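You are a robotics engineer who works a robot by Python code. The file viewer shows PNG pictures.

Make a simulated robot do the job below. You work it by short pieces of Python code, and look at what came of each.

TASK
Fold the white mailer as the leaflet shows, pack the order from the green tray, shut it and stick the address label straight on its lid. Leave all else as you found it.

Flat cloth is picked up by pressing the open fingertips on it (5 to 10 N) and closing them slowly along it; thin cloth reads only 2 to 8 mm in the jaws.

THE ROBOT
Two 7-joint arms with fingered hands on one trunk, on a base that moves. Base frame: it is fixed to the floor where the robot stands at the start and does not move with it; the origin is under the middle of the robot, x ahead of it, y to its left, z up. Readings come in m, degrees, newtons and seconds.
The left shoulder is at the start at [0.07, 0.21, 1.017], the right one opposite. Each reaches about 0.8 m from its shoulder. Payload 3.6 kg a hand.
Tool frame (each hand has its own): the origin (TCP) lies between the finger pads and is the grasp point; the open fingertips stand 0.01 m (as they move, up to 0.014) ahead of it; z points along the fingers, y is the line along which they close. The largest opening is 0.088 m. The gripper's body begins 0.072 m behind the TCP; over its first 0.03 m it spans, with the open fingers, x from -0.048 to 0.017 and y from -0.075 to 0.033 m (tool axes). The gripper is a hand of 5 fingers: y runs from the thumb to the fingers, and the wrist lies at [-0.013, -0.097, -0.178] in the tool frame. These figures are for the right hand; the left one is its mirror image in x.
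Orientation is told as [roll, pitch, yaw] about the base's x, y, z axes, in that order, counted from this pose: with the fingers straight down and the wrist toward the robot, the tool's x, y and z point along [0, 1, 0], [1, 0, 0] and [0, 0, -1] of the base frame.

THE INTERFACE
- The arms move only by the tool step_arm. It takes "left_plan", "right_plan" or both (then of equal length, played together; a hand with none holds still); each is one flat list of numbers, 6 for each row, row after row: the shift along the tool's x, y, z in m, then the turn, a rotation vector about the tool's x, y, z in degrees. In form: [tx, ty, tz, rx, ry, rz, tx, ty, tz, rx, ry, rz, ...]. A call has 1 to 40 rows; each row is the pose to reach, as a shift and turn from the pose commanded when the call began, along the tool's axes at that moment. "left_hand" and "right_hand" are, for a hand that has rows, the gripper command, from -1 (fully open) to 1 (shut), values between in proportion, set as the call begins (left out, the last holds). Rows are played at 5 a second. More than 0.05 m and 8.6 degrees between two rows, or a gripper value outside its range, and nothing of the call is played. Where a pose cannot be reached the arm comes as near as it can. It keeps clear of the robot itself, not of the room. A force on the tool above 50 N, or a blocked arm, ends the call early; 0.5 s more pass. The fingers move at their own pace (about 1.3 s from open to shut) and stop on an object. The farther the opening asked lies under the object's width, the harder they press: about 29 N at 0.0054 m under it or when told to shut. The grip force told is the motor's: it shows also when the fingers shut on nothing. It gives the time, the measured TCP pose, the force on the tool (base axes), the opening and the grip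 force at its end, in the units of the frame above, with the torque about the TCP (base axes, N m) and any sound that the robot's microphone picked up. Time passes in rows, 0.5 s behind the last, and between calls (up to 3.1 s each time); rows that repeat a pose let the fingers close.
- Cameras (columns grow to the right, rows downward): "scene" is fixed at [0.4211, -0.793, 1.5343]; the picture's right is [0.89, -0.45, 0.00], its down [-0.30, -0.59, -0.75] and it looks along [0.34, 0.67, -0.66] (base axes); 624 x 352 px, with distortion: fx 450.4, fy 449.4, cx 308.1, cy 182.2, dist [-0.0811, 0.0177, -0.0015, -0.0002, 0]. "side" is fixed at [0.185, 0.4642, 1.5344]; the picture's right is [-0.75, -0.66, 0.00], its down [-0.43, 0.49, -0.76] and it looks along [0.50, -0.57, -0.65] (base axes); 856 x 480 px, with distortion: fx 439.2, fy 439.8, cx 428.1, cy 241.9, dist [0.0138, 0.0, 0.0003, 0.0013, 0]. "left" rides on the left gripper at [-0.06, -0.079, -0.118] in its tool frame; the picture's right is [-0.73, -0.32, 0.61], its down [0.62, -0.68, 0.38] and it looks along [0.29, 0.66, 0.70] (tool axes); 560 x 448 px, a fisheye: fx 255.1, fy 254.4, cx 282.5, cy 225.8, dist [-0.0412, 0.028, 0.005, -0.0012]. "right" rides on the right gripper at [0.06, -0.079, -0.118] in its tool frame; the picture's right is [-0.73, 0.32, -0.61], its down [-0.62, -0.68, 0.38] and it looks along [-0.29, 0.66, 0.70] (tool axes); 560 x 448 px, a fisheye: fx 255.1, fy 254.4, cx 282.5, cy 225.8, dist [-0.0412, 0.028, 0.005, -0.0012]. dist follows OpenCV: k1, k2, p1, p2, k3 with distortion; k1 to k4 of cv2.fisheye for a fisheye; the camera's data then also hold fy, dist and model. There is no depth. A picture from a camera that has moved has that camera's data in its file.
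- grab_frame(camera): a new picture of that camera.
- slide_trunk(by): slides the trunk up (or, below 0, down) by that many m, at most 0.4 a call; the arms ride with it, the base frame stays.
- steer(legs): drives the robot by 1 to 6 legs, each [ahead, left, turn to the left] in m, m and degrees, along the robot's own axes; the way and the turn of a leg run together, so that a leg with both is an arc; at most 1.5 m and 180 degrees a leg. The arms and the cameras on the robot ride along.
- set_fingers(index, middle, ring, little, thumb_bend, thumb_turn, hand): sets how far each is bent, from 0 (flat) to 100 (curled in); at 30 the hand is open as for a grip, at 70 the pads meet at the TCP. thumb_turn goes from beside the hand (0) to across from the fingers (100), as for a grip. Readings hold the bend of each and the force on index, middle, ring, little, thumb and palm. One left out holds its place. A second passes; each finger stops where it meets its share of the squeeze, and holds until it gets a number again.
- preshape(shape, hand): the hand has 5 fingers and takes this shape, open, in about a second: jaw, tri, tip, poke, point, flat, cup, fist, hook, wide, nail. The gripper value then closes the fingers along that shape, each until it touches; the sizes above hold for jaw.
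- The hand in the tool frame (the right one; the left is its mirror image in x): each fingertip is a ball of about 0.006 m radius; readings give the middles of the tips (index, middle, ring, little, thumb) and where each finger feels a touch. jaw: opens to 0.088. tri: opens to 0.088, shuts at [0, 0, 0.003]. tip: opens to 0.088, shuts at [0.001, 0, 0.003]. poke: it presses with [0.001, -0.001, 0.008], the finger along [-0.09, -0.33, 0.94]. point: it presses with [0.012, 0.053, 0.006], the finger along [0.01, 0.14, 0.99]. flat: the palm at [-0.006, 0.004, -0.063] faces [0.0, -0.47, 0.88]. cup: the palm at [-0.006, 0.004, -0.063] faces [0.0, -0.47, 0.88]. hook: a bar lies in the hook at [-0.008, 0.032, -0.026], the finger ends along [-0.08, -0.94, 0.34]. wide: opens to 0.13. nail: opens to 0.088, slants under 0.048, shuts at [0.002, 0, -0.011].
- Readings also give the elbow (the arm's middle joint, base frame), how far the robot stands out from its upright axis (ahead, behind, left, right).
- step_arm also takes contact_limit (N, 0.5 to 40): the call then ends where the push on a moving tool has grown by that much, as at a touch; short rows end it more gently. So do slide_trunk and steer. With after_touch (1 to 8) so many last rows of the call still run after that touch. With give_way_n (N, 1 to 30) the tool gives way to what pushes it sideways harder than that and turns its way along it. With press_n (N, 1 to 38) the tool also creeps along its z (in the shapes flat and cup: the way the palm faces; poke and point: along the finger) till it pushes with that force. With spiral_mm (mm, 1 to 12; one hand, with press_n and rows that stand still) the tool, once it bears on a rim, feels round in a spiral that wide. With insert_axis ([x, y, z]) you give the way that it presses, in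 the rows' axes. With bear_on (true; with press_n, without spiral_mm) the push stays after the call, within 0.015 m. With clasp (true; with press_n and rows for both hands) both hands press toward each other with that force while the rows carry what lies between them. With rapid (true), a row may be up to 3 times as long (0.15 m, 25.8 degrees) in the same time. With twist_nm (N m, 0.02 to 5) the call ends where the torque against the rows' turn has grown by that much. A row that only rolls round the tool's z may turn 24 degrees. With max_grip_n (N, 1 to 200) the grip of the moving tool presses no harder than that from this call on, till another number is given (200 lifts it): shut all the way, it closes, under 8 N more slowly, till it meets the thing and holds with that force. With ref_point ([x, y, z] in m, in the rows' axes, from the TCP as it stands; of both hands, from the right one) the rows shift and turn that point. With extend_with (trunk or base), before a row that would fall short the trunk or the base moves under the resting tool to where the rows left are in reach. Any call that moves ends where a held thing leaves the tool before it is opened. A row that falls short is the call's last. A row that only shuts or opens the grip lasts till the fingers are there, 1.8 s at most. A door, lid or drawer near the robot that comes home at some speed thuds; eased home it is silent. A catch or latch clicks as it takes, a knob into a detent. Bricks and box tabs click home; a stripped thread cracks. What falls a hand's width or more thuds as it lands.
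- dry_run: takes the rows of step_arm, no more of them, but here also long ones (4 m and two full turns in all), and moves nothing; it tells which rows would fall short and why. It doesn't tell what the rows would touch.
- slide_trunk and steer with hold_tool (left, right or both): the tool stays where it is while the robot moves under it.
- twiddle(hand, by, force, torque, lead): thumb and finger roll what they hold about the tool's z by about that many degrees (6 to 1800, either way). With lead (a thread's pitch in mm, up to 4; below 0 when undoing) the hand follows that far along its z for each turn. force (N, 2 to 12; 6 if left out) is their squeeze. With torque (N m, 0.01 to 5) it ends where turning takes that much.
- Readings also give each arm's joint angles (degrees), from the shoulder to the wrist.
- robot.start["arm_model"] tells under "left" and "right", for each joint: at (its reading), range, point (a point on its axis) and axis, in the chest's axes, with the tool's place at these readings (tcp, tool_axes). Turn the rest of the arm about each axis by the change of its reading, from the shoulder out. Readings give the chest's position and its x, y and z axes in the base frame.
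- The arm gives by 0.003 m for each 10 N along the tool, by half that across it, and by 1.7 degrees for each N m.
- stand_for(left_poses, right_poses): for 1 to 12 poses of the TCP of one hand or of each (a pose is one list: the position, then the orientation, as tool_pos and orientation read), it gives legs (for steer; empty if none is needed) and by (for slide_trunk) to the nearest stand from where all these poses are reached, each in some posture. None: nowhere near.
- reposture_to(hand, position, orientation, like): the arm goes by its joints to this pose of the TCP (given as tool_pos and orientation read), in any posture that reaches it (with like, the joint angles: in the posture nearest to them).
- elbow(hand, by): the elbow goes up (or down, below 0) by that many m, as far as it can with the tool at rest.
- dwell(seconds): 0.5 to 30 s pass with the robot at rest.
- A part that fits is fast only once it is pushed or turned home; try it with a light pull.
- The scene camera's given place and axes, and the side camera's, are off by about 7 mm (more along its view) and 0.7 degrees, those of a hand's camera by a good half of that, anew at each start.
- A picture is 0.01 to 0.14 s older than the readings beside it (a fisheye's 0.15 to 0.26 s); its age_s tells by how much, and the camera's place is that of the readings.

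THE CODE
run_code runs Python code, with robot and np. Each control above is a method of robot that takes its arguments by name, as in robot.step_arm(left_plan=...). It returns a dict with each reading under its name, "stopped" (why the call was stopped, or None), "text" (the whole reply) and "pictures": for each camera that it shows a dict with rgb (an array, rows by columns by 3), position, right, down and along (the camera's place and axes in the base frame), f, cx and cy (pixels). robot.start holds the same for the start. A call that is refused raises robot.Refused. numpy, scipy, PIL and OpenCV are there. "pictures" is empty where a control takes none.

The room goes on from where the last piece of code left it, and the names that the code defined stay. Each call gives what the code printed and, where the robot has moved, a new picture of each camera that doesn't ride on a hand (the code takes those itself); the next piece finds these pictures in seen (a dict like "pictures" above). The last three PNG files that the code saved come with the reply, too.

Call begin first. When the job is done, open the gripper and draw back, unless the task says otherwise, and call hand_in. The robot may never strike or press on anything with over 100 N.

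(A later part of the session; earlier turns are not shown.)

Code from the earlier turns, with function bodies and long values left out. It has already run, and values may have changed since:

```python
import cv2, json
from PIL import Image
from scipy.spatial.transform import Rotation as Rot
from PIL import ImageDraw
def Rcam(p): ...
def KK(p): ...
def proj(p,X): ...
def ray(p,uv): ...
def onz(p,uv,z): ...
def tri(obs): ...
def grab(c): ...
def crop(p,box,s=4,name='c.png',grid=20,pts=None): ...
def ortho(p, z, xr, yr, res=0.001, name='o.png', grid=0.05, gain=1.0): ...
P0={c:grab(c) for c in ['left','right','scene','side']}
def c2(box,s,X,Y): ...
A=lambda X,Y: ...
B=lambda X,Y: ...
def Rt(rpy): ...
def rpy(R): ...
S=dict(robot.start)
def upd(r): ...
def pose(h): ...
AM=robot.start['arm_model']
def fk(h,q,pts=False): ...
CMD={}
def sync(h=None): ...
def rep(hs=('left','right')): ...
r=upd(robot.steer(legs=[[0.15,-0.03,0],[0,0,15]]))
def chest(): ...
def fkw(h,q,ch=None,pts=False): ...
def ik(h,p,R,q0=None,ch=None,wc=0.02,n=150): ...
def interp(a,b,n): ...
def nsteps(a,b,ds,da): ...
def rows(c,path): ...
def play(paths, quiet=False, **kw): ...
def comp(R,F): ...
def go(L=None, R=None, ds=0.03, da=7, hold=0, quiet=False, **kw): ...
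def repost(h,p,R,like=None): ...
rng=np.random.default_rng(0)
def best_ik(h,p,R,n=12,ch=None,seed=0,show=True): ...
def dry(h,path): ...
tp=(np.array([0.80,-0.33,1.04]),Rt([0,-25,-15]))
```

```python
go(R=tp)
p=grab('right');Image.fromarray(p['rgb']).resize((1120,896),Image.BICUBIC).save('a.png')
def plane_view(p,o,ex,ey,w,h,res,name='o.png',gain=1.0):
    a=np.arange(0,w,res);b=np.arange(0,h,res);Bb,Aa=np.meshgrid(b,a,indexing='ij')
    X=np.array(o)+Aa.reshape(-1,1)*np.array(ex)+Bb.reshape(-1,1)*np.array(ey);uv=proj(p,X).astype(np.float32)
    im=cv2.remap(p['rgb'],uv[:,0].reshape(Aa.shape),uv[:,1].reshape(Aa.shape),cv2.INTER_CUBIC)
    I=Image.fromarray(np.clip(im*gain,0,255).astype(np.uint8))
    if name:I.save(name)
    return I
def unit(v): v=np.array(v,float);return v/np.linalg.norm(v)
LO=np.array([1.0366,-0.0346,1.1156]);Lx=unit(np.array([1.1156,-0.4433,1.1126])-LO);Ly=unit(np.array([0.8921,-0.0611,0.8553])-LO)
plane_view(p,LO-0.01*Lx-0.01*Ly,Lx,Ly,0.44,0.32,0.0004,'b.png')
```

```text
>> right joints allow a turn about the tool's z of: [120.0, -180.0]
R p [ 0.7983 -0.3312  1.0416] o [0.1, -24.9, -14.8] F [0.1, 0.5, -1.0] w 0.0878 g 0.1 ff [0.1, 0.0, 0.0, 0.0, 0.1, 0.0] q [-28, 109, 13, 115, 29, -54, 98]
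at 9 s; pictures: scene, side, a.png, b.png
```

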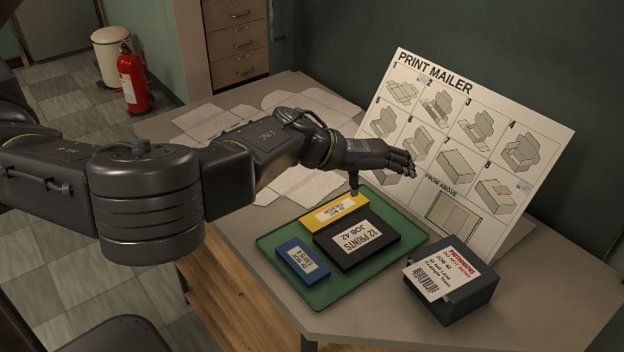

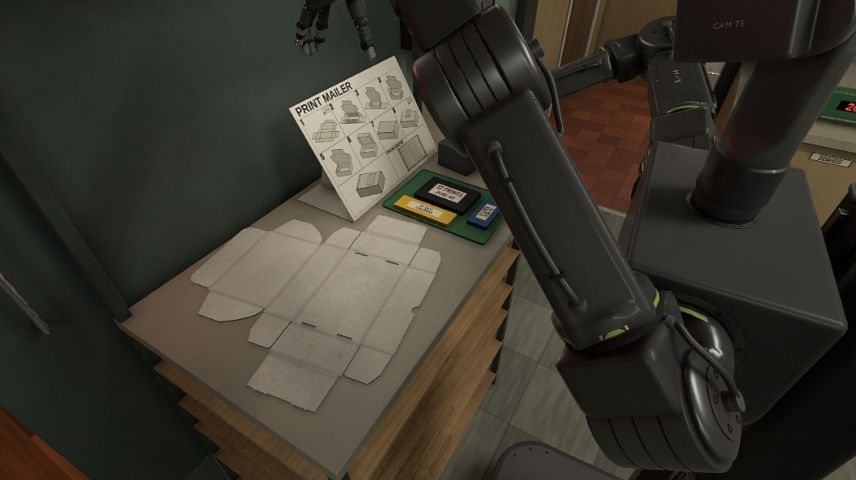

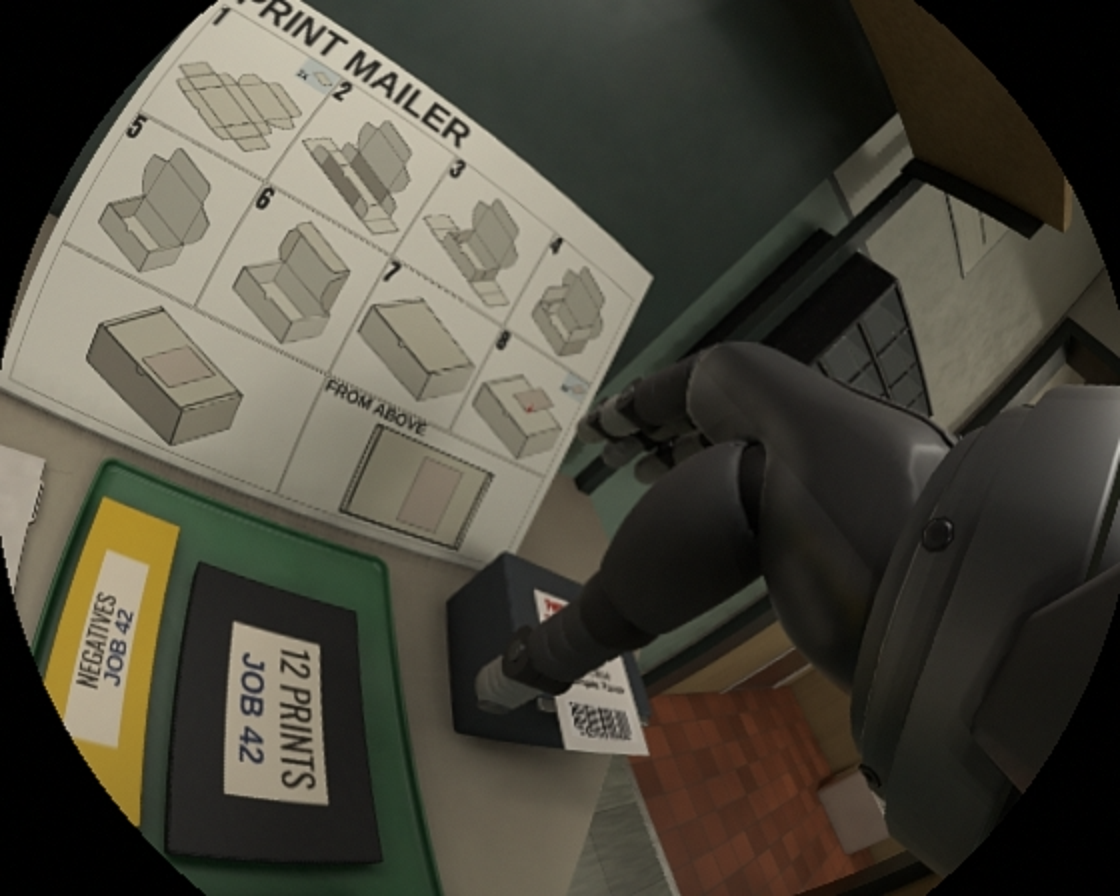

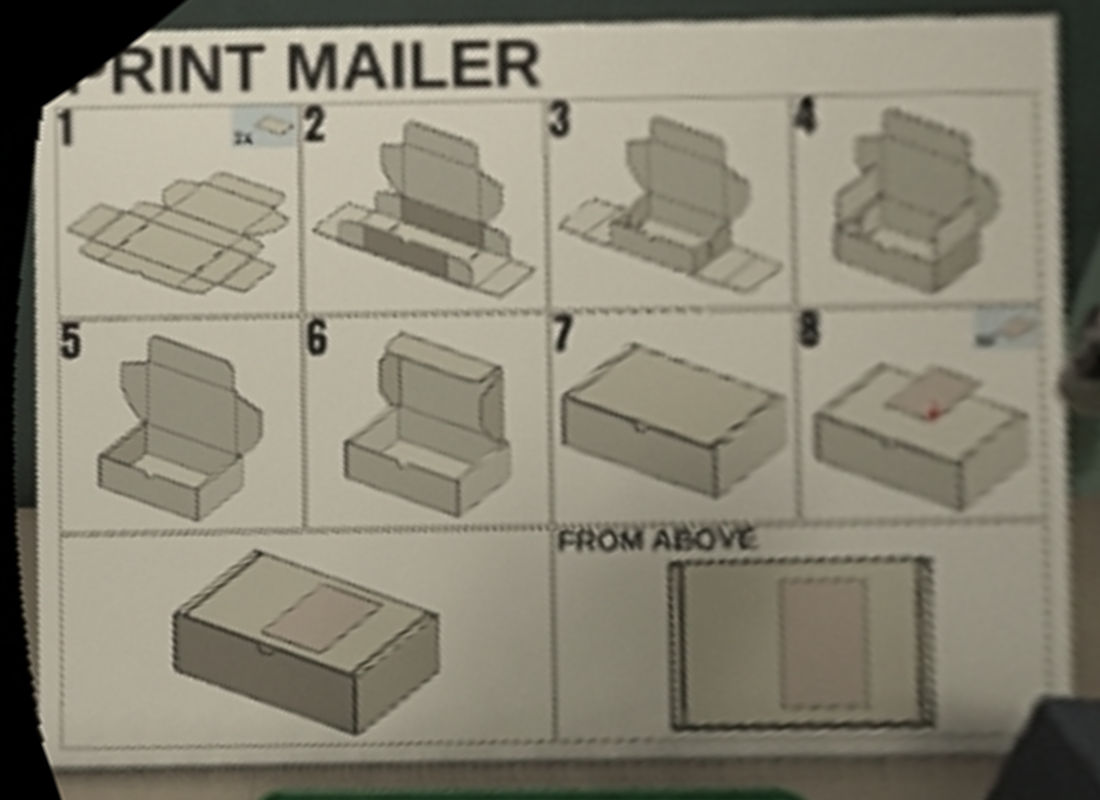

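```python
PL1=p
tl=(np.array([0.62,0.25,1.03]),Rt([0,-10,-20]))
o=best_ik('left',*tl)
tr=(np.array([0.72,-0.12,1.0]),Rt([0,-10,40]))
best_ik('right',*tr)
dry('left',[tl]);dry('right',[tr])
```

```text
left 0.62 [ 85.  60. -84. 117.  68. -50.  29.] [0.2703 0.4785 1.1744]
left 0.63 [ 83.  60. -82. 117.  68. -51.  29.] [0.2704 0.4782 1.1693]
left 0.65 [ 79.  59. -77. 117.  67. -53.  28.] [0.2708 0.4773 1.159 ]
left 0.66 [ 78.  59. -75. 117.  67. -54.  27.] [0.2709 0.4769 1.1557]
right 0.63 [ 67.  70. -68. 118.  63. -50.  28.] [ 0.4672 -0.4526  1.1445]
right 0.63 [ 71.  71. -74. 118.  63. -49.  29.] [ 0.4678 -0.4533  1.1527]
right 0.64 [ 63.  70. -64. 118.  62. -52.  28.] [ 0.4667 -0.4518  1.1379]
right 0.64 [ 62.  69. -62. 118.  62. -52.  27.] [ 0.4664 -0.4513  1.1348]
DRY every row is in reach
left fingertips at the last pose, as now bent (base frame): [[0.661, 0.23, 1.037], [0.667, 0.242, 1.036], [0.671, 0.256, 1.039], [0.671, 0.269, 1.055], [0.571, 0.268, 1.021]]
DRY every row is in reach
right fingertips at the last pose, as now bent (base frame): [[0.756, -0.084, 1.005], [0.766, -0.094, 1.004], [0.775, -0.105, 1.008], [0.779, -0.118, 1.023], [0.684, -0.15, 0.989]]
at 9 s; pictures: scene, side
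```

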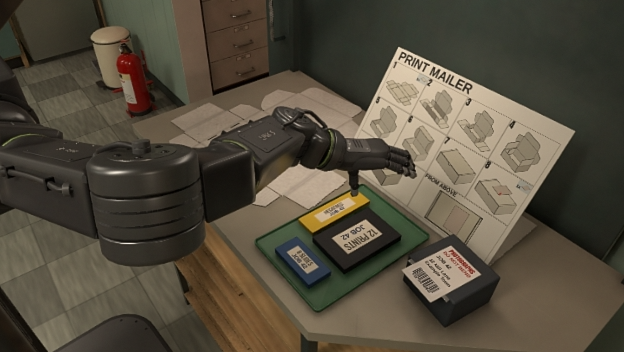

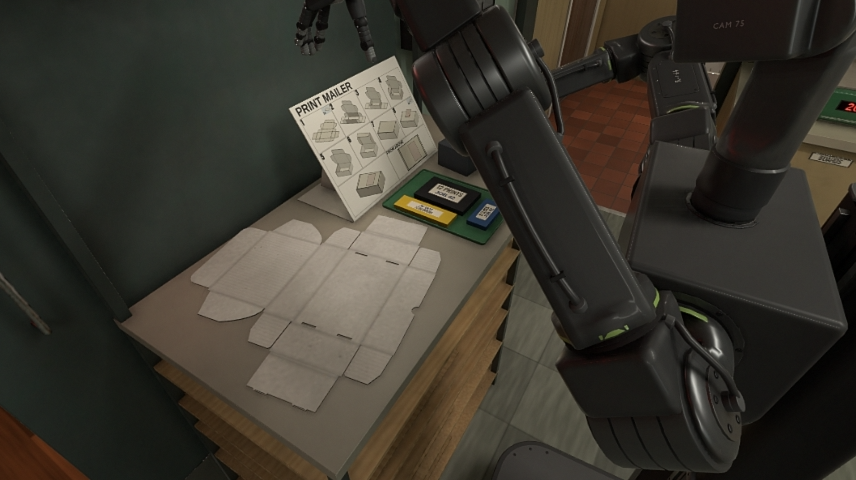

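```python
go(L=tl,R=tr)
def show(cs=('left','right'),s=2):
    out={}
    for c in cs:
        p=grab(c);out[c]=p;Image.fromarray(p['rgb']).resize((int(560*s),int(448*s)),Image.BICUBIC).save(c+'.png')
    return out
robot.dwell(seconds=0.5)
P1=show()
```

```text
>> left joints allow a turn about the tool's z of: [0.0, -150.0] | right joints allow a turn about the tool's z of: [90.0, -120.0]
L p [0.616  0.2523 1.0296] o [-0.2, -9.9, -19.9] F [0.0, -0.1, 0.2] w 0.0876 g 0.0 ff [0.1, 0.0, 0.1, 0.1, 0.0, 0.0] q [118, 56, -123, 118, 70, -33, 40]
R p [ 0.722  -0.1183  0.9997] o [-0.4, -10.0, 40.1] F [-0.8, -0.7, 0.6] w 0.0878 g 0.0 ff [0.0, 0.1, 0.1, 0.0, 0.1, 0.0] q [-38, 133, 16, 118, 40, -13, 81]
at 13 s; pictures: scene, side, left.png, right.png
```

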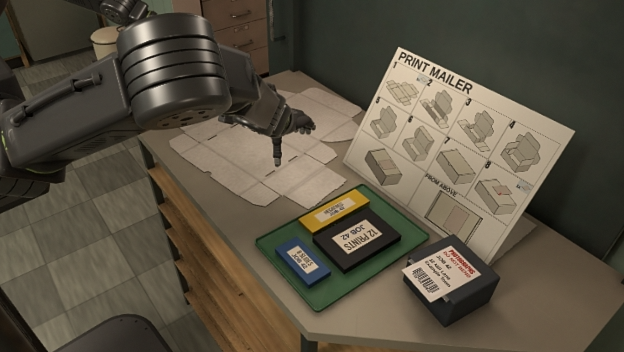

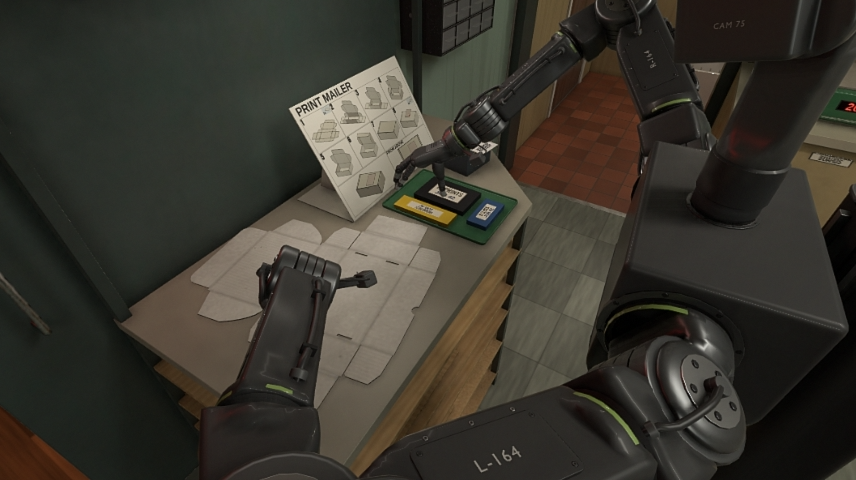

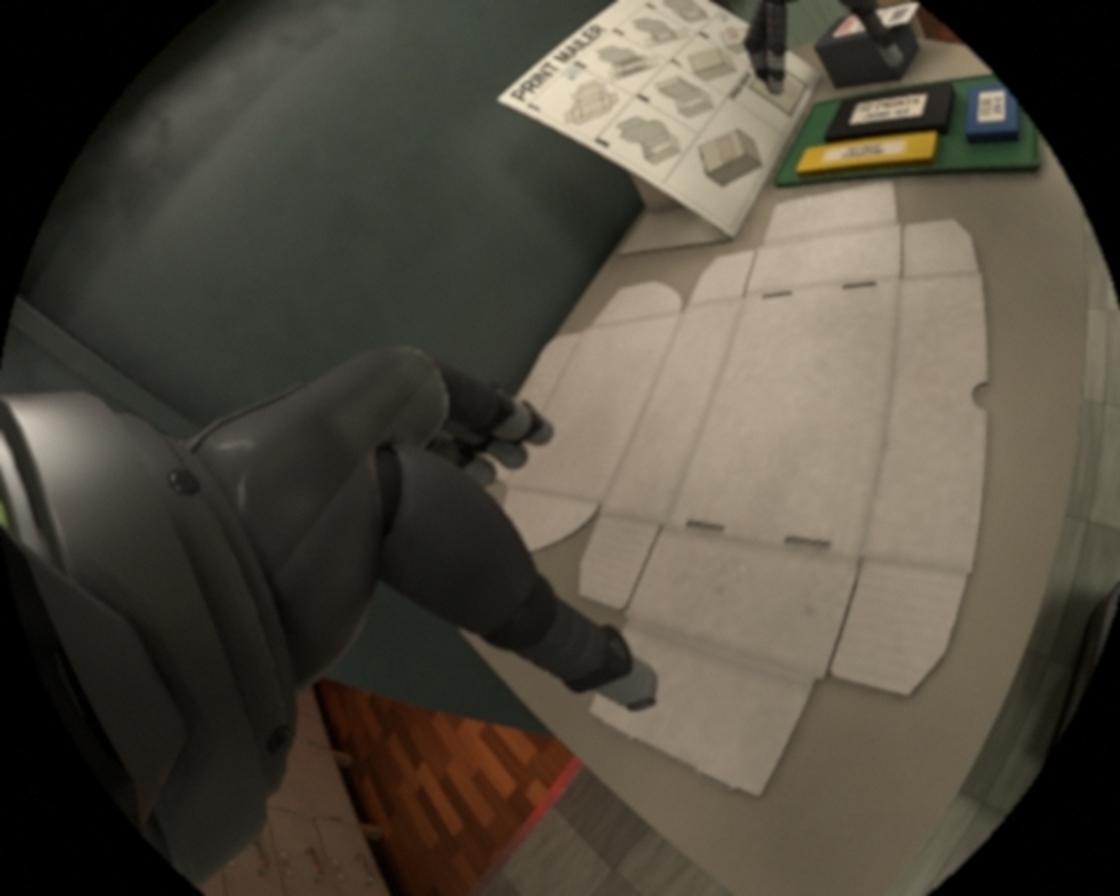

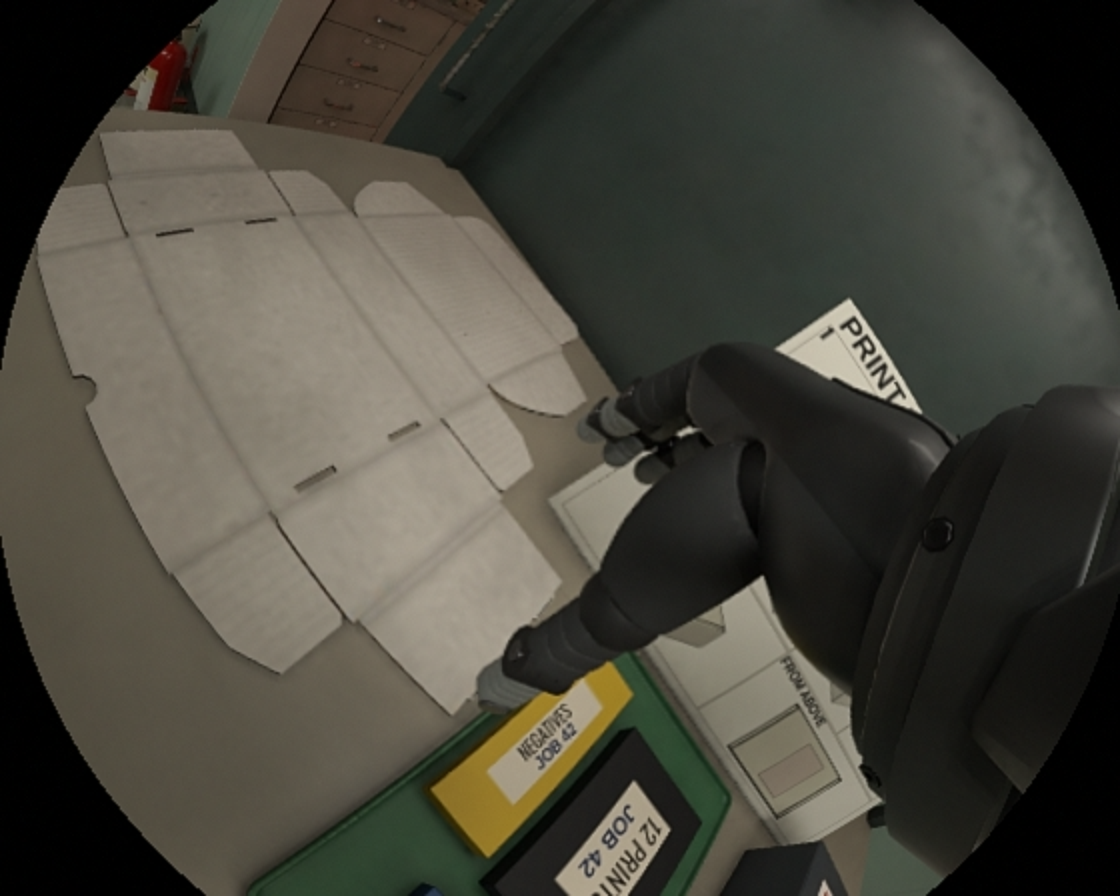

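```python
h2=lambda X,Y:(X/2-.5,Y/2-.5)
pairs={'slotLF':((808,543),(175,232)),'slotLB':((705,526),(261,221)),'slotRF':((859,286),(316,478)),'slotRB':((776,294),(404,431)),
'earLF':((909,694),(103,184)),'earRF':((903,224),(342,623)),'innerLF':((758,795),(101,133)),'innerRF':((892,182),(454,713)),'innerRB':((776,205),(561,582)),'innerLB':((590,711),(230,131))}
for k,(a,b) in pairs.items(): print(k,tri([(P1['left'],h2(*a)),(P1['right'],h2(*b))]))
ortho(P1['left'],0.854,(0.48,1.12),(-0.22,0.42),0.0006,'a.png',gain=1.3);ortho(P1['right'],0.854,(0.48,1.12),(-0.22,0.42),0.0006,'b.png',gain=1.3)
```

```text
slotLF (array([0.6451, 0.1856, 0.8508]), [array([1.5, 0.6]), array([ 1.3, -0.5])])
slotLB (array([0.7178, 0.2139, 0.851 ]), [array([1.6, 0.8]), array([ 1.4, -0.7])])
slotRF (array([ 0.7252, -0.0164,  0.8501]), [array([1. , 0.4]), array([ 1.3, -0.8])])
slotRB (array([0.7981, 0.0117, 0.8514]), [array([1.2, 0.6]), array([ 1.5, -0.9])])
earLF (array([0.5605, 0.2249, 0.8523]), [array([-15.9,  -8.3]), array([-13.2,   1.4])])
earRF (array([ 0.7149, -0.0997,  0.8502]), [array([1.9, 0.5]), array([ 2.7, -1.7])])
innerLF (array([0.5655, 0.3143, 0.8486]), [array([1.3, 0.7]), array([ 1. , -0.2])])
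innerRF (array([ 0.7559, -0.1672,  0.8475]), [array([0.6, 0.2]), array([ 0.9, -0.6])])
innerRB (array([ 0.8816, -0.1176,  0.8485]), [array([0.7, 0.4]), array([ 1. , -0.6])])
innerLB (array([0.6899, 0.3628, 0.8495]), [array([2.2, 1.2]), array([ 1.6, -0.8])])
at 13 s; pictures: a.png, b.png
```

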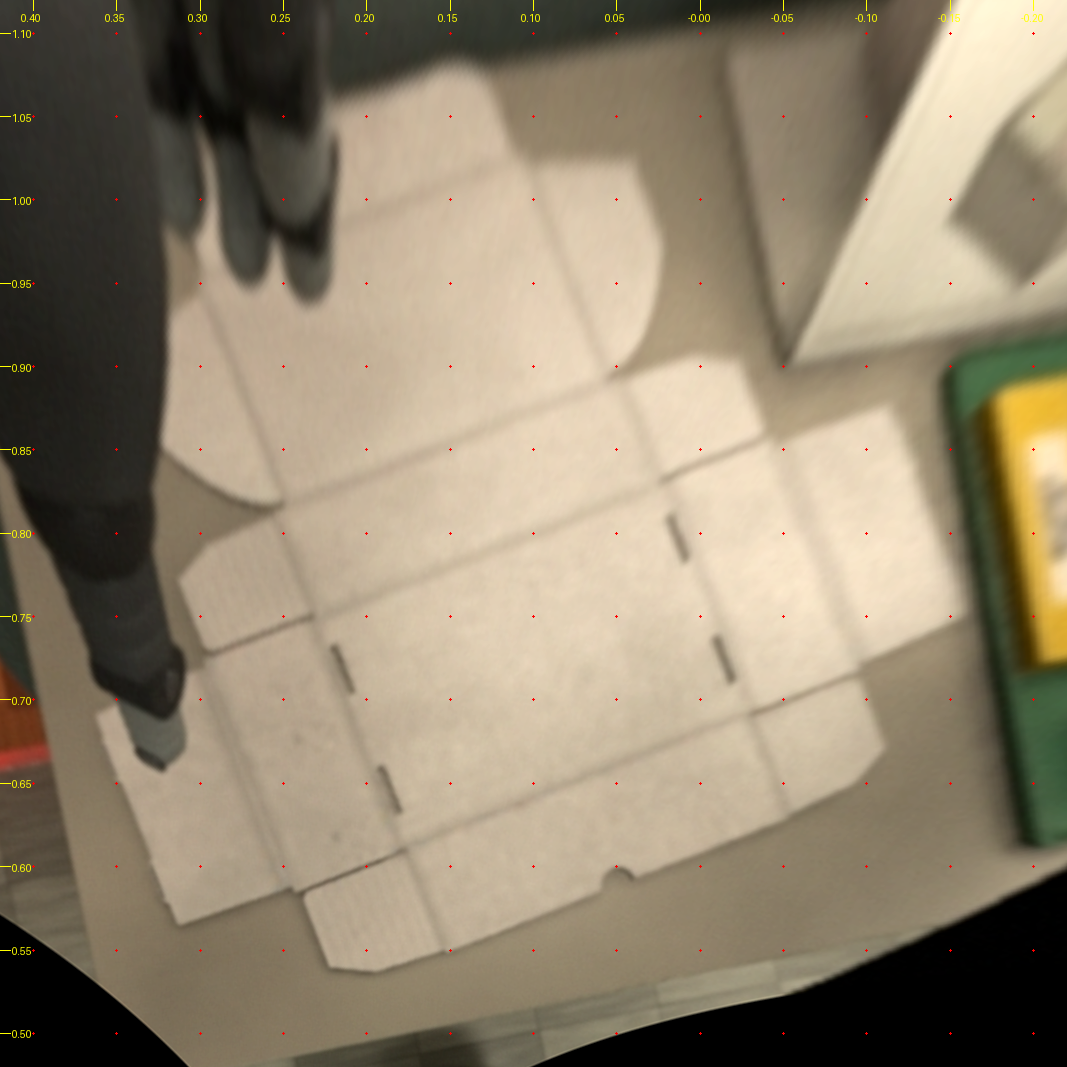

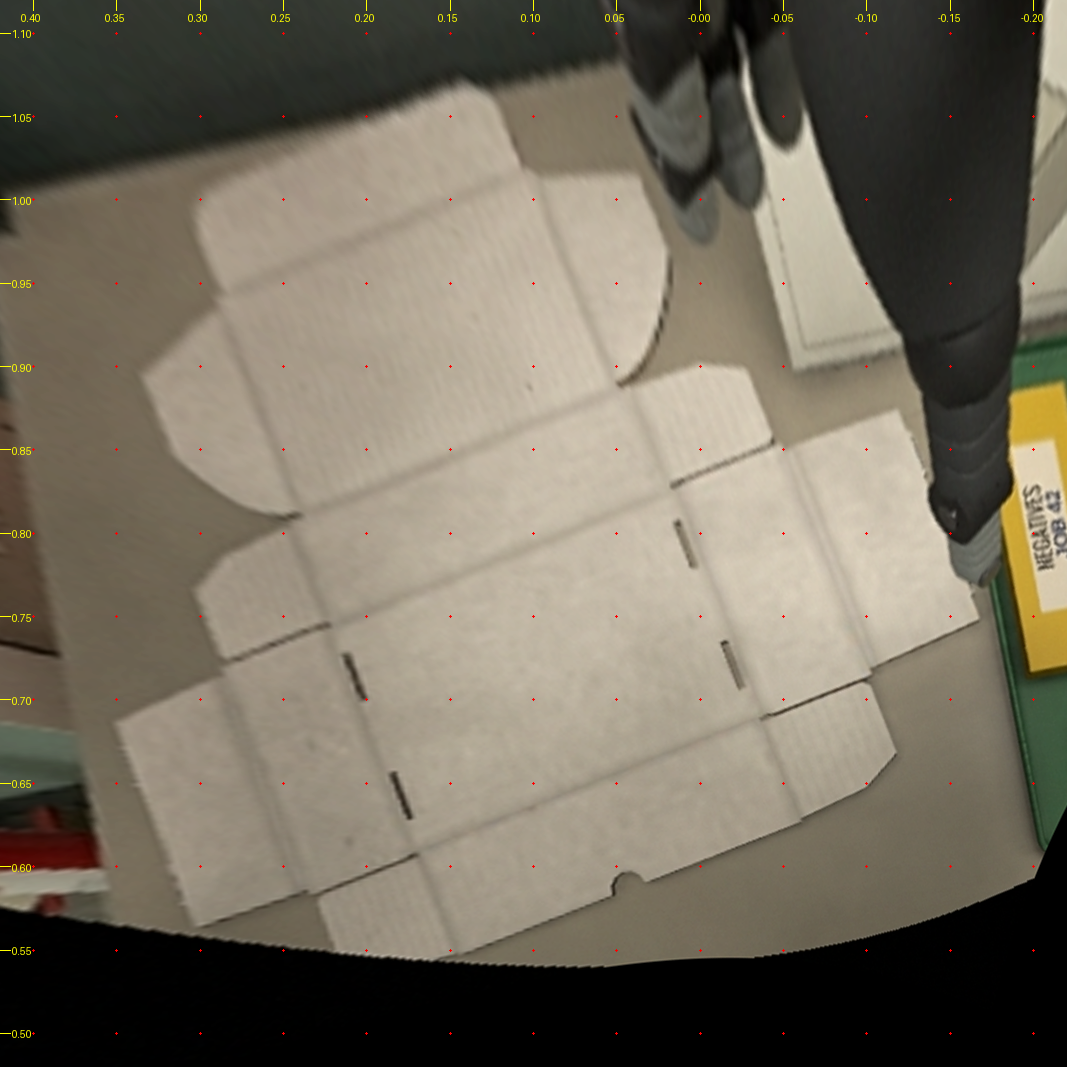

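```python
def tips(h,world=False):
    t=np.array(S[h+'_fingertips'])
    if world: p,R=pose(h);return p+t@R.T
    return t
def shape(h,s): r=upd(robot.preshape(shape=s,hand=h));return r
def fing(h,**kw): r=upd(robot.set_fingers(hand=h,**kw));return r
def grip(h,v,n=1,**kw): return play({h:[CMD[h]]*n},quiet=True,**{h+'_hand':v},**kw)
for s in ['nail','tip','tri','poke','point','hook','flat','wide','jaw']:
    shape('right',s);print(s,S['right_bend'],S['right_gripper_width'],tips('right').tolist())
    if s in('nail','tip'):
        for v in [-0.2,0.3,0.7,1]:
            grip('right',v);print('  ',v,S['right_bend'],S['right_gripper_width'],tips('right').tolist())
        grip('right',-1)
```

```text
nail [31.0, 90.0, 92.0, 92.0, 33.0, 97.0] 0.0862 [[-0.0001, 0.0478, 0.0023], [-0.0086, -0.003, -0.0357], [-0.0209, -0.0062, -0.0429], [-0.0318, -0.008, -0.0473], [-0.0002, -0.0496, 0.0007]]
>> right joints allow a turn about the tool's z of: [90.0, -120.0]
   -0.2 [54.0, 93.0, 95.0, 96.0, 38.0, 100.0] 0.0509 [[0.0003, 0.0293, -0.008], [-0.0064, -0.0034, -0.0392], [-0.0209, -0.0064, -0.0471], [-0.031, -0.0072, -0.0523], [-0.0007, -0.0297, -0.0094]]
>> right joints allow a turn about the tool's z of: [90.0, -120.0]
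   0.3 [67.0, 93.0, 95.0, 96.0, 46.0, 100.0] 0.0304 [[0.0022, 0.021, -0.01], [-0.0068, -0.0026, -0.0391], [-0.0203, -0.006, -0.0463], [-0.0315, -0.0069, -0.0519], [0.0008, -0.0219, -0.0114]]
>> right joints allow a turn about the tool's z of: [90.0, -120.0]
   0.7 [73.0, 93.0, 95.0, 96.0, 50.0, 100.0] 0.0127 [[0.0024, 0.012, -0.0114], [-0.0065, -0.0032, -0.04], [-0.0203, -0.006, -0.0463], [-0.0303, -0.0079, -0.0519], [0.0013, -0.013, -0.0111]]
>> right joints allow a turn about the tool's z of: [90.0, -120.0]
   1 [77.0, 95.0, 97.0, 98.0, 55.0, 100.0] 0.0001 [[0.0041, 0.0025, -0.0109], [-0.0065, -0.0028, -0.0417], [-0.0209, -0.0052, -0.0493], [-0.0303, -0.007, -0.0538], [0.0018, -0.0049, -0.0112]]
>> right joints allow a turn about the tool's z of: [90.0, -120.0]
tip [31.0, 93.0, 95.0, 96.0, 36.0, 98.0] 0.08 [[0.0003, 0.048, 0.0018], [-0.0082, -0.0031, -0.0397], [-0.0206, -0.0058, -0.0466], [-0.0304, -0.0069, -0.052], [0.0005, -0.0494, 0.0009]]
>> right joints allow a turn about the tool's z of: [90.0, -120.0]
   -0.2 [46.0, 93.0, 95.0, 96.0, 47.0, 100.0] 0.0521 [[-0.0007, 0.0321, 0.0044], [-0.0082, -0.0031, -0.0397], [-0.021, -0.0058, -0.0452], [-0.031, -0.007, -0.0514], [0.0001, -0.0315, 0.0028]]
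>> right joints allow a turn about the tool's z of: [90.0, -120.0]
   0.3 [56.0, 93.0, 95.0, 97.0, 57.0, 100.0] 0.0295 [[-0.0001, 0.0202, 0.0027], [-0.0082, -0.0031, -0.0397], [-0.0202, -0.0065, -0.0473], [-0.0317, -0.0074, -0.0517], [-0.0002, -0.0211, 0.0029]]
>> right joints allow a turn about the tool's z of: [90.0, -120.0]
   0.7 [65.0, 93.0, 95.0, 97.0, 64.0, 100.0] 0.0132 [[-0.0003, 0.0108, 0.0029], [-0.0066, -0.0028, -0.0396], [-0.0212, -0.0061, -0.0458], [-0.0317, -0.0074, -0.0517], [-0.0005, -0.0123, 0.0025]]
>> right joints allow a turn about the tool's z of: [90.0, -120.0]
   1 [80.0, 95.0, 97.0, 98.0, 79.0, 100.0] 0.0 [[0.0058, -0.0188, -0.0092], [-0.0075, -0.0021, -0.0436], [-0.0206, -0.0056, -0.0495], [-0.0302, -0.0073, -0.0545], [-0.0047, 0.011, -0.0051]]
>> right joints allow a turn about the tool's z of: [90.0, -120.0]
tri [30.0, 33.0, 95.0, 96.0, 33.0, 97.0] 0.0873 [[0.0068, 0.0492, 0.0016], [-0.0078, 0.0471, 0.0036], [-0.0204, -0.0057, -0.0468], [-0.0314, -0.0069, -0.0517], [0.0002, -0.0499, 0.0007]]
poke [69.0, 91.0, 91.0, 93.0, 100.0, 92.0] 0.0 [[0.002, 0.0038, 0.0035], [-0.008, -0.0031, -0.0377], [-0.0212, -0.006, -0.0412], [-0.0313, -0.0073, -0.0469], [0.0098, 0.0004, -0.0323]]
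point [27.0, 96.0, 96.0, 95.0, 100.0, 58.0] 0.0 [[0.0113, 0.0523, 0.0009], [-0.0086, -0.0068, -0.0431], [-0.0213, -0.0095, -0.0474], [-0.0319, -0.0092, -0.05], [0.0161, 0.0285, -0.0232]]
hook [56.0, 48.0, 56.0, 63.0, 77.0, 15.0] 0.0403 [[0.0071, 0.0295, -0.0121], [-0.0092, 0.0336, -0.0057], [-0.0242, 0.0273, -0.0131], [-0.0407, 0.021, -0.024], [0.0393, 0.0407, -0.0354]]
flat [4.0, 4.0, 3.0, 6.0, 33.0, 3.0] 0.0805 [[0.01, 0.0781, -0.0174], [-0.0081, 0.0845, -0.0119], [-0.0265, 0.0797, -0.0173], [-0.046, 0.0613, -0.0279], [0.0344, 0.0477, -0.0386]]
wide [13.0, 14.0, 10.0, 0.0, 1.0, 76.0] 0.1086 [[0.0057, 0.0712, -0.0116], [-0.0089, 0.0717, -0.0109], [-0.0225, 0.0731, -0.0146], [-0.0389, 0.0639, -0.0312], [0.0095, -0.063, -0.0059]]
jaw [31.0, 29.0, 28.0, 29.0, 29.0, 97.0] 0.0874 [[0.0047, 0.0479, 0.0028], [-0.008, 0.051, 0.0035], [-0.0236, 0.0528, -0.0011], [-0.036, 0.0488, -0.0169], [0.0008, -0.0514, 0.0017]]
at 42 s; pictures: scene, side
```

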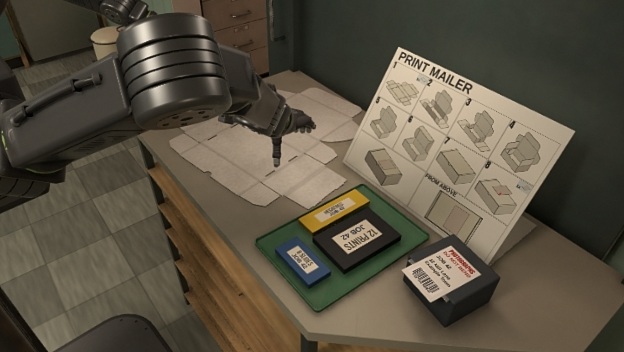

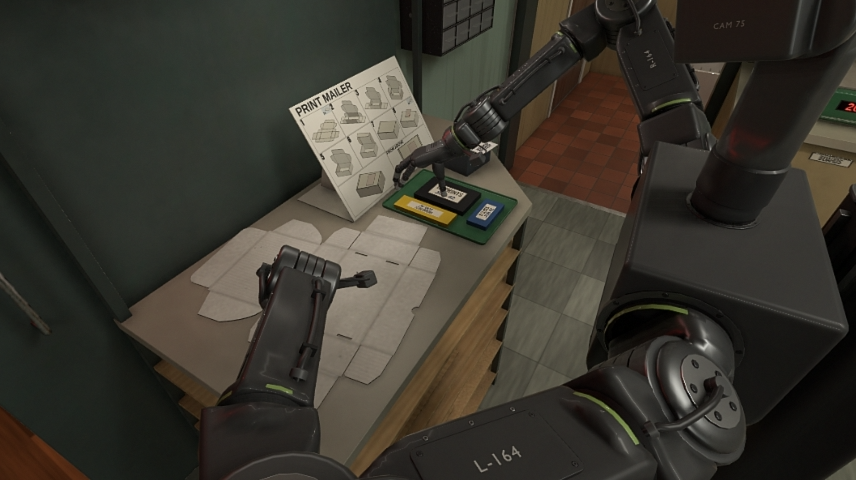

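```python
def play_wrap():
    pass
shape('left','nail')
go(L=(np.array([0.66,0.03,1.03]),Rt([0,0,-10])),left_hand=0.0)
robot.dwell(seconds=0.5)
p=grab('right');uv=proj(p,pose('left')[0])[0];print(uv,p['position'],tips('left'))
crop(p,(int(uv[0])-90,max(0,int(uv[1])-110),int(uv[0])+110,int(uv[1])+70),5,'a.png',pts=tips('left',True))
p2=grab('left');crop(p2,(200,160,380,360),5,'b.png',pts=tips('left',True))
```

```text
>> left joints allow a turn about the tool's z of: [100.0, -70.0]
L p [0.6599 0.0269 1.03  ] o [0.1, 0.1, -9.9] F [-0.5, -0.3, 0.3] w 0.0438 g 0.1 ff [0.0, 0.0, 0.0, 0.1, 0.0, 0.0] q [112, 12, -111, 101, 72, -55, 74]
[157.2731  58.4499] [ 0.6078 -0.1354  1.1007] [[-0.0002  0.0278 -0.0098]
 [ 0.0078 -0.0026 -0.0389]
 [ 0.0209 -0.0062 -0.0469]
 [ 0.0316 -0.0069 -0.0523]
 [ 0.0004 -0.0294 -0.011 ]]
at 46 s; pictures: scene, side, a.png, b.png
```

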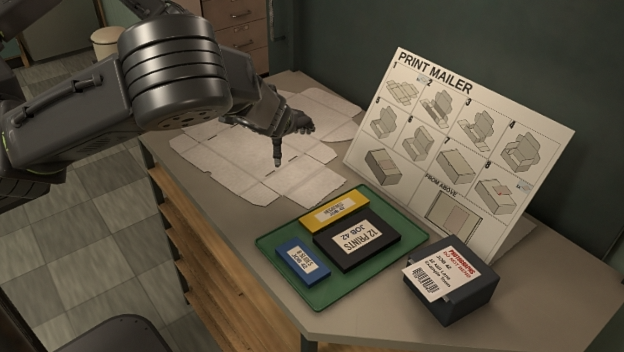

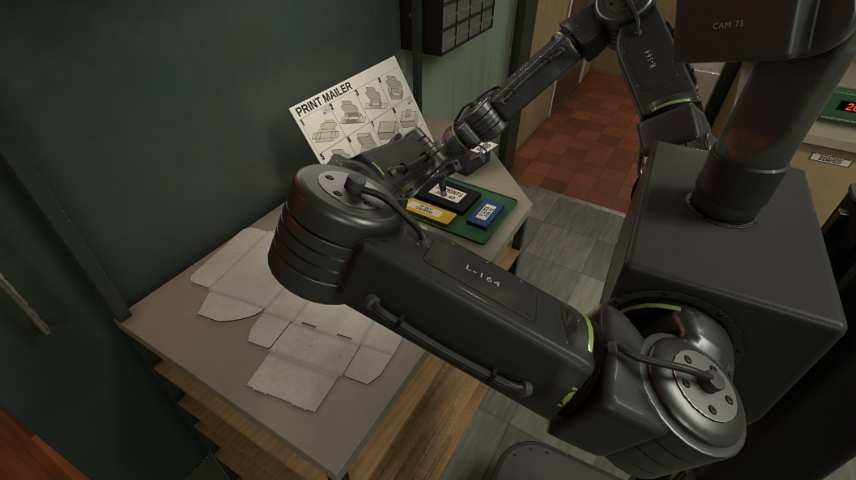

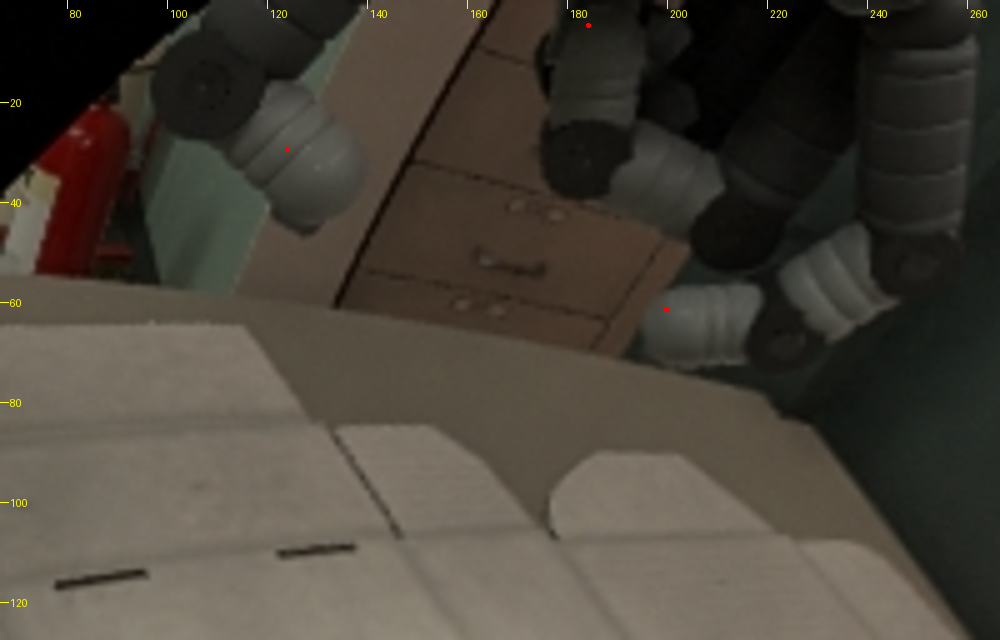

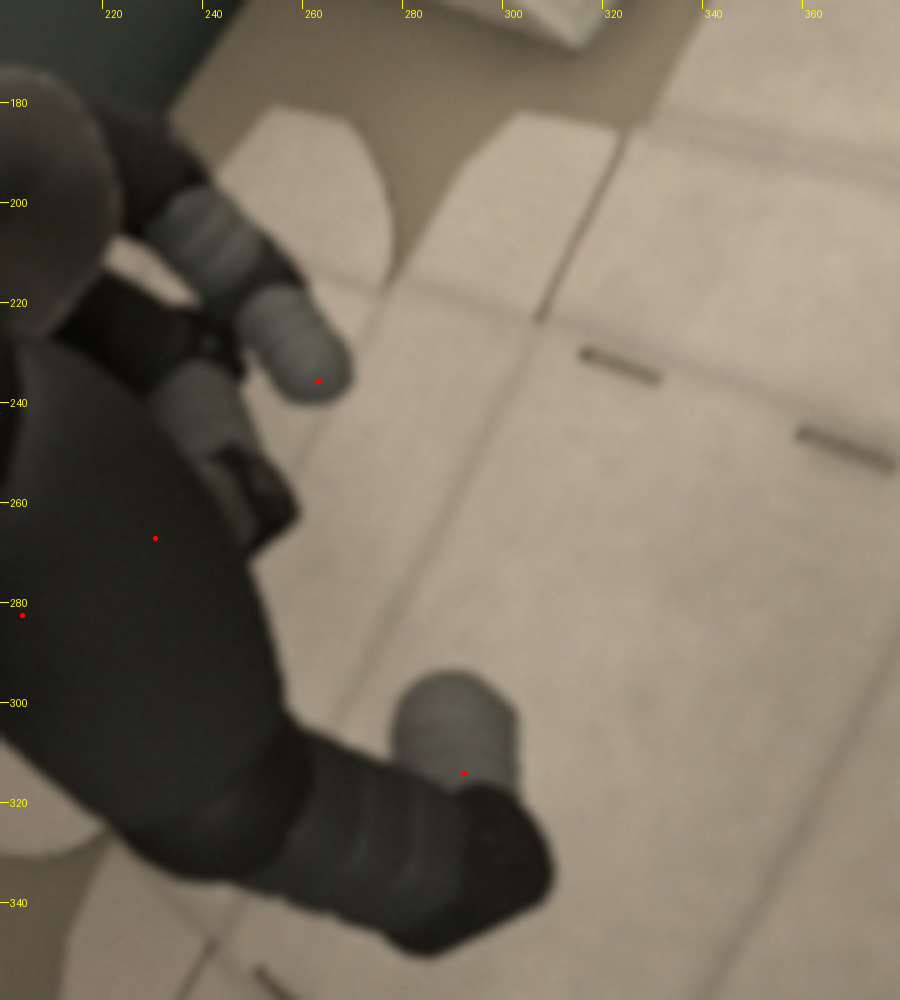

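```python
def play(paths,quiet=False,**kw):
    n=len(next(iter(paths.values())));r=None
    for i in range(0,n,40):
        a={h+'_plan':rows(CMD[h],pt[i:i+40]) for h,pt in paths.items()}
        r=upd(robot.step_arm(**a,**kw))
        for h,pt in paths.items():
            tgt=pt[i:i+40][-1];m=pose(h);F=np.array(S[h+'_ft_force'])
            if r['stopped'] or 'press_n' in kw or 'give_way_n' in kw or np.linalg.norm(m[0]-tgt[0])>0.008+0.0004*np.linalg.norm(F): CMD[h]=m if np.linalg.norm(F)<1.5 else (m[0]-comp(m[1],F),m[1])
            else: CMD[h]=tgt
        ex=[l for l in r['text'].split('\n') if not l.startswith(('left_','right_','t:','trunk travel','robot x','stands out','chest ')) and 'joints allow' not in l]
        if ex: print('>>',' | '.join(ex))
        if r['stopped']: print('STOPPED',r['stopped']);break
    if not quiet: rep(list(paths.keys()))
    return r
go(L=(np.array([0.66,0.0,0.985]),Rt([0,0,-10])),R=(np.array([0.74,-0.13,0.96]),Rt([25,-10,50])),hold=2)
print(CMD['left'][0],CMD['right'][0])
def sideview(name):
    p=grab('right');t,R=pose('left')
    I=plane_view(p,t+R@np.array([0,-0.08,-0.10]),R[:,1],R[:,2],0.18,0.125,0.0002,None,gain=2.0)
    d=ImageDraw.Draw(I)
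    for q in tips('left'):
        X=(q[1]+0.08)/0.0002;Y=(q[2]+0.10)/0.0002;d.ellipse([X-3,Y-3,X+3,Y+3],fill=(255,0,0))
    d.line([0,500,900,500],fill=(255,255,0));d.line([400,490,400,510],fill=(255,255,0))
    I.save(name);return p
p=sideview('a.png');Image.fromarray(p['rgb']).save('c.png');print(p['position'])
grip('left',0.5);sideview('b.png')
```

```text
L p [0.6614 0.0008 0.9862] o [0.1, 0.0, -9.9] F [-1.1, -0.7, 1.1] w 0.0438 g 0.1 ff [0.1, 0.1, 0.0, 0.1, 0.0, 0.0] q [107, 7, -112, 99, 65, -55, 80]
R p [ 0.7395 -0.1301  0.9589] o [25.1, -10.1, 49.8] F [0.4, 0.8, -0.8] w 0.0823 g 0.1 ff [0.0, 0.1, 0.0, 0.0, 0.0, 0.1] q [-54, 139, 10, 90, 38, 37, 90]
[0.66  0.    0.985] [ 0.74 -0.13  0.96]
[ 0.6704 -0.2044  1.0756]
at 50 s; pictures: scene, side, a.png, c.png, b.png
```

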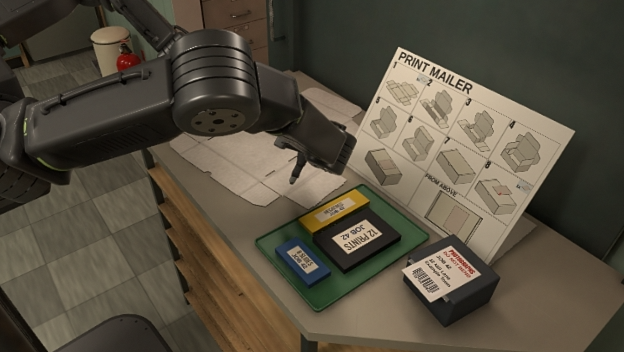

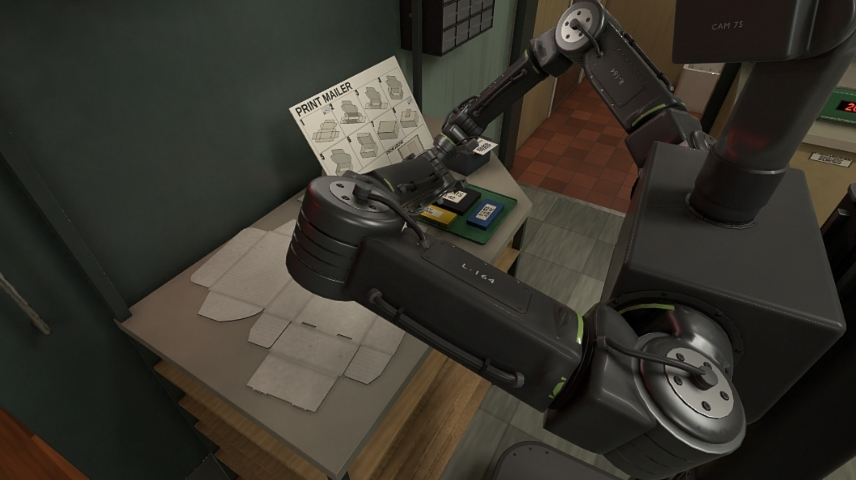

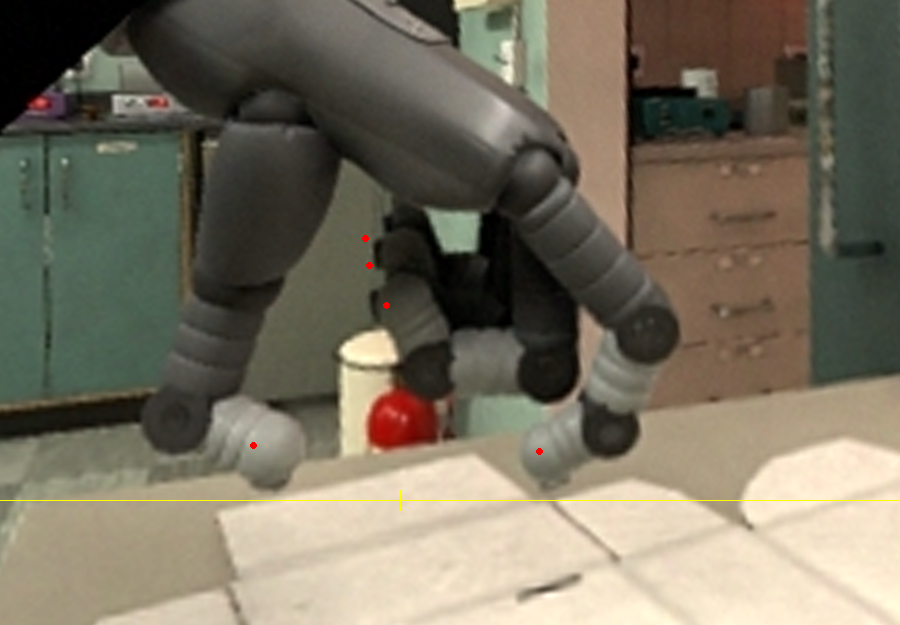

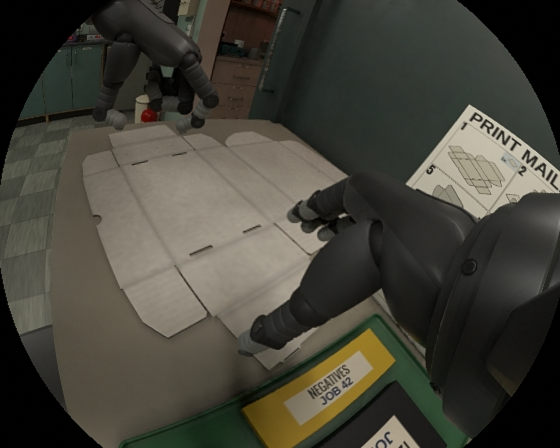

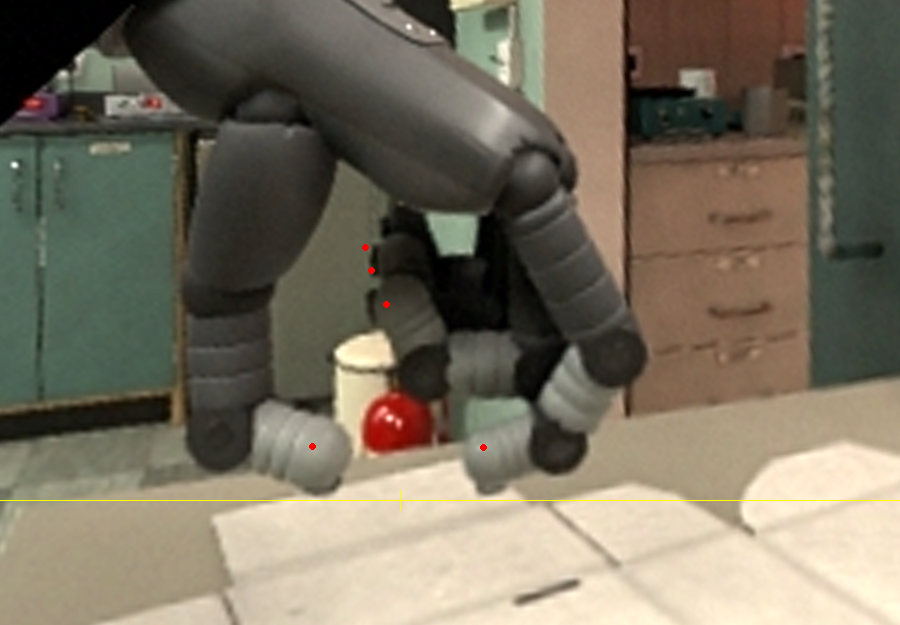

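```python
VIEWS=[]
def addview(c):
    p=grab(c);p['cam']=c
    if c in('left','right'): p['tool']=pose(c)
    VIEWS.append(p);return p
P0['scene']['cam']='scene';P0['side']['cam']='side';VIEWS+=[P0['scene'],P0['side']]
for c in ['left','right']:
    P1[c]['cam']=c;VIEWS.append(P1[c])
shape('right','poke');shape('left','poke')
go(L=(np.array([0.62,0.22,1.02]),Rt([0,-10,-20])),R=(np.array([0.74,-0.13,0.98]),Rt([25,-10,50])),hold=3,quiet=True);addview('right');addview('left')
seq=[((np.array([0.76,0.24,0.95]),Rt([-10,0,-10])),(np.array([0.76,-0.08,0.95]),Rt([5,0,50]))),
     ((np.array([0.70,0.20,0.95]),Rt([-10,-20,-50])),(np.array([0.68,-0.10,0.96]),Rt([0,-25,10]))),
     ((np.array([0.74,0.27,1.0]),Rt([0,-15,25])),(np.array([0.72,-0.02,1.0]),Rt([15,0,85]))),
     ((np.array([0.66,0.26,0.93]),Rt([-25,-10,-30])),(np.array([0.70,-0.05,0.92]),Rt([10,-20,40])))]
for a,b in seq:
    go(L=a,R=b,hold=3);addview('right');addview('left')
Image.fromarray(np.vstack([np.hstack([v['rgb'] for v in VIEWS[4:] if v['cam']==c]) for c in ['left','right']])).resize((2100,672)).save('a.png')
```

```text
L p [0.7617 0.2402 0.9491] o [-10.1, -0.2, -10.3] F [0.0, 0.2, -0.4] w 0.0 g 0.0 ff [0.0, 0.0, 0.1, 0.0, 0.1, 0.0] q [98, 28, -116, 70, 105, -33, 16]
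R p [ 0.7605 -0.0812  0.9482] o [5.3, 0.0, 49.5] F [0.0, -0.2, -0.5] w 0.0 g 0.0 ff [0.1, 0.0, 0.0, 0.0, 0.0, 0.1] q [-54, 147, 20, 95, -13, 13, 138]
>> right hand out of reach, approached as far as the arm can: row 2 (row 2: joint 2, 7 at its end (1 is at the shoulder); short by 0.011 m and 7.0 degrees)
L p [0.7444 0.2294 0.949 ] o [-11.5, -5.9, -21.5] F [-0.4, -1.0, -0.8] w 0.0 g 0.1 ff [0.1, 0.1, 0.0, 0.0, 0.0, 0.1] q [92, 34, -108, 74, 110, -32, -3]
R p [ 0.7484 -0.0842  0.9506] o [3.7, -3.6, 43.8] F [0.1, 0.1, -0.5] w 0.0 g 0.0 ff [0.0, 0.0, 0.0, 0.0, 0.1, 0.1] q [-51, 147, 16, 103, -30, 1, 159]
L p [0.7407 0.2696 1.0028] o [0.0, -15.1, 24.9] F [0.7, -0.4, 0.2] w 0.0 g 0.0 ff [0.1, 0.0, 0.0, 0.0, 0.0, 0.0] q [107, 30, -119, 95, 46, -60, 95]
R p [ 0.7203 -0.0184  0.9997] o [14.9, -0.2, 85.1] F [-1.0, -0.2, -0.6] w 0.0 g 0.1 ff [0.0, 0.1, 0.0, 0.0, 0.0, 0.1] q [-66, 146, 46, 78, -19, 52, 123]
L p [0.659  0.2606 0.9328] o [-25.0, -9.8, -29.9] F [-0.1, 0.2, -0.1] w 0.0 g 0.0 ff [0.0, 0.0, 0.0, 0.0, 0.0, 0.0] q [79, 49, -94, 81, 132, -41, -33]
R p [ 0.6994 -0.0501  0.9208] o [10.0, -20.2, 40.0] F [-0.7, 0.9, 0.2] w 0.0 g 0.1 ff [0.0, 0.1, 0.0, 0.0, 0.0, 0.1] q [-67, 129, 32, 116, -21, -23, 134]
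at 65 s; pictures: scene, side
```

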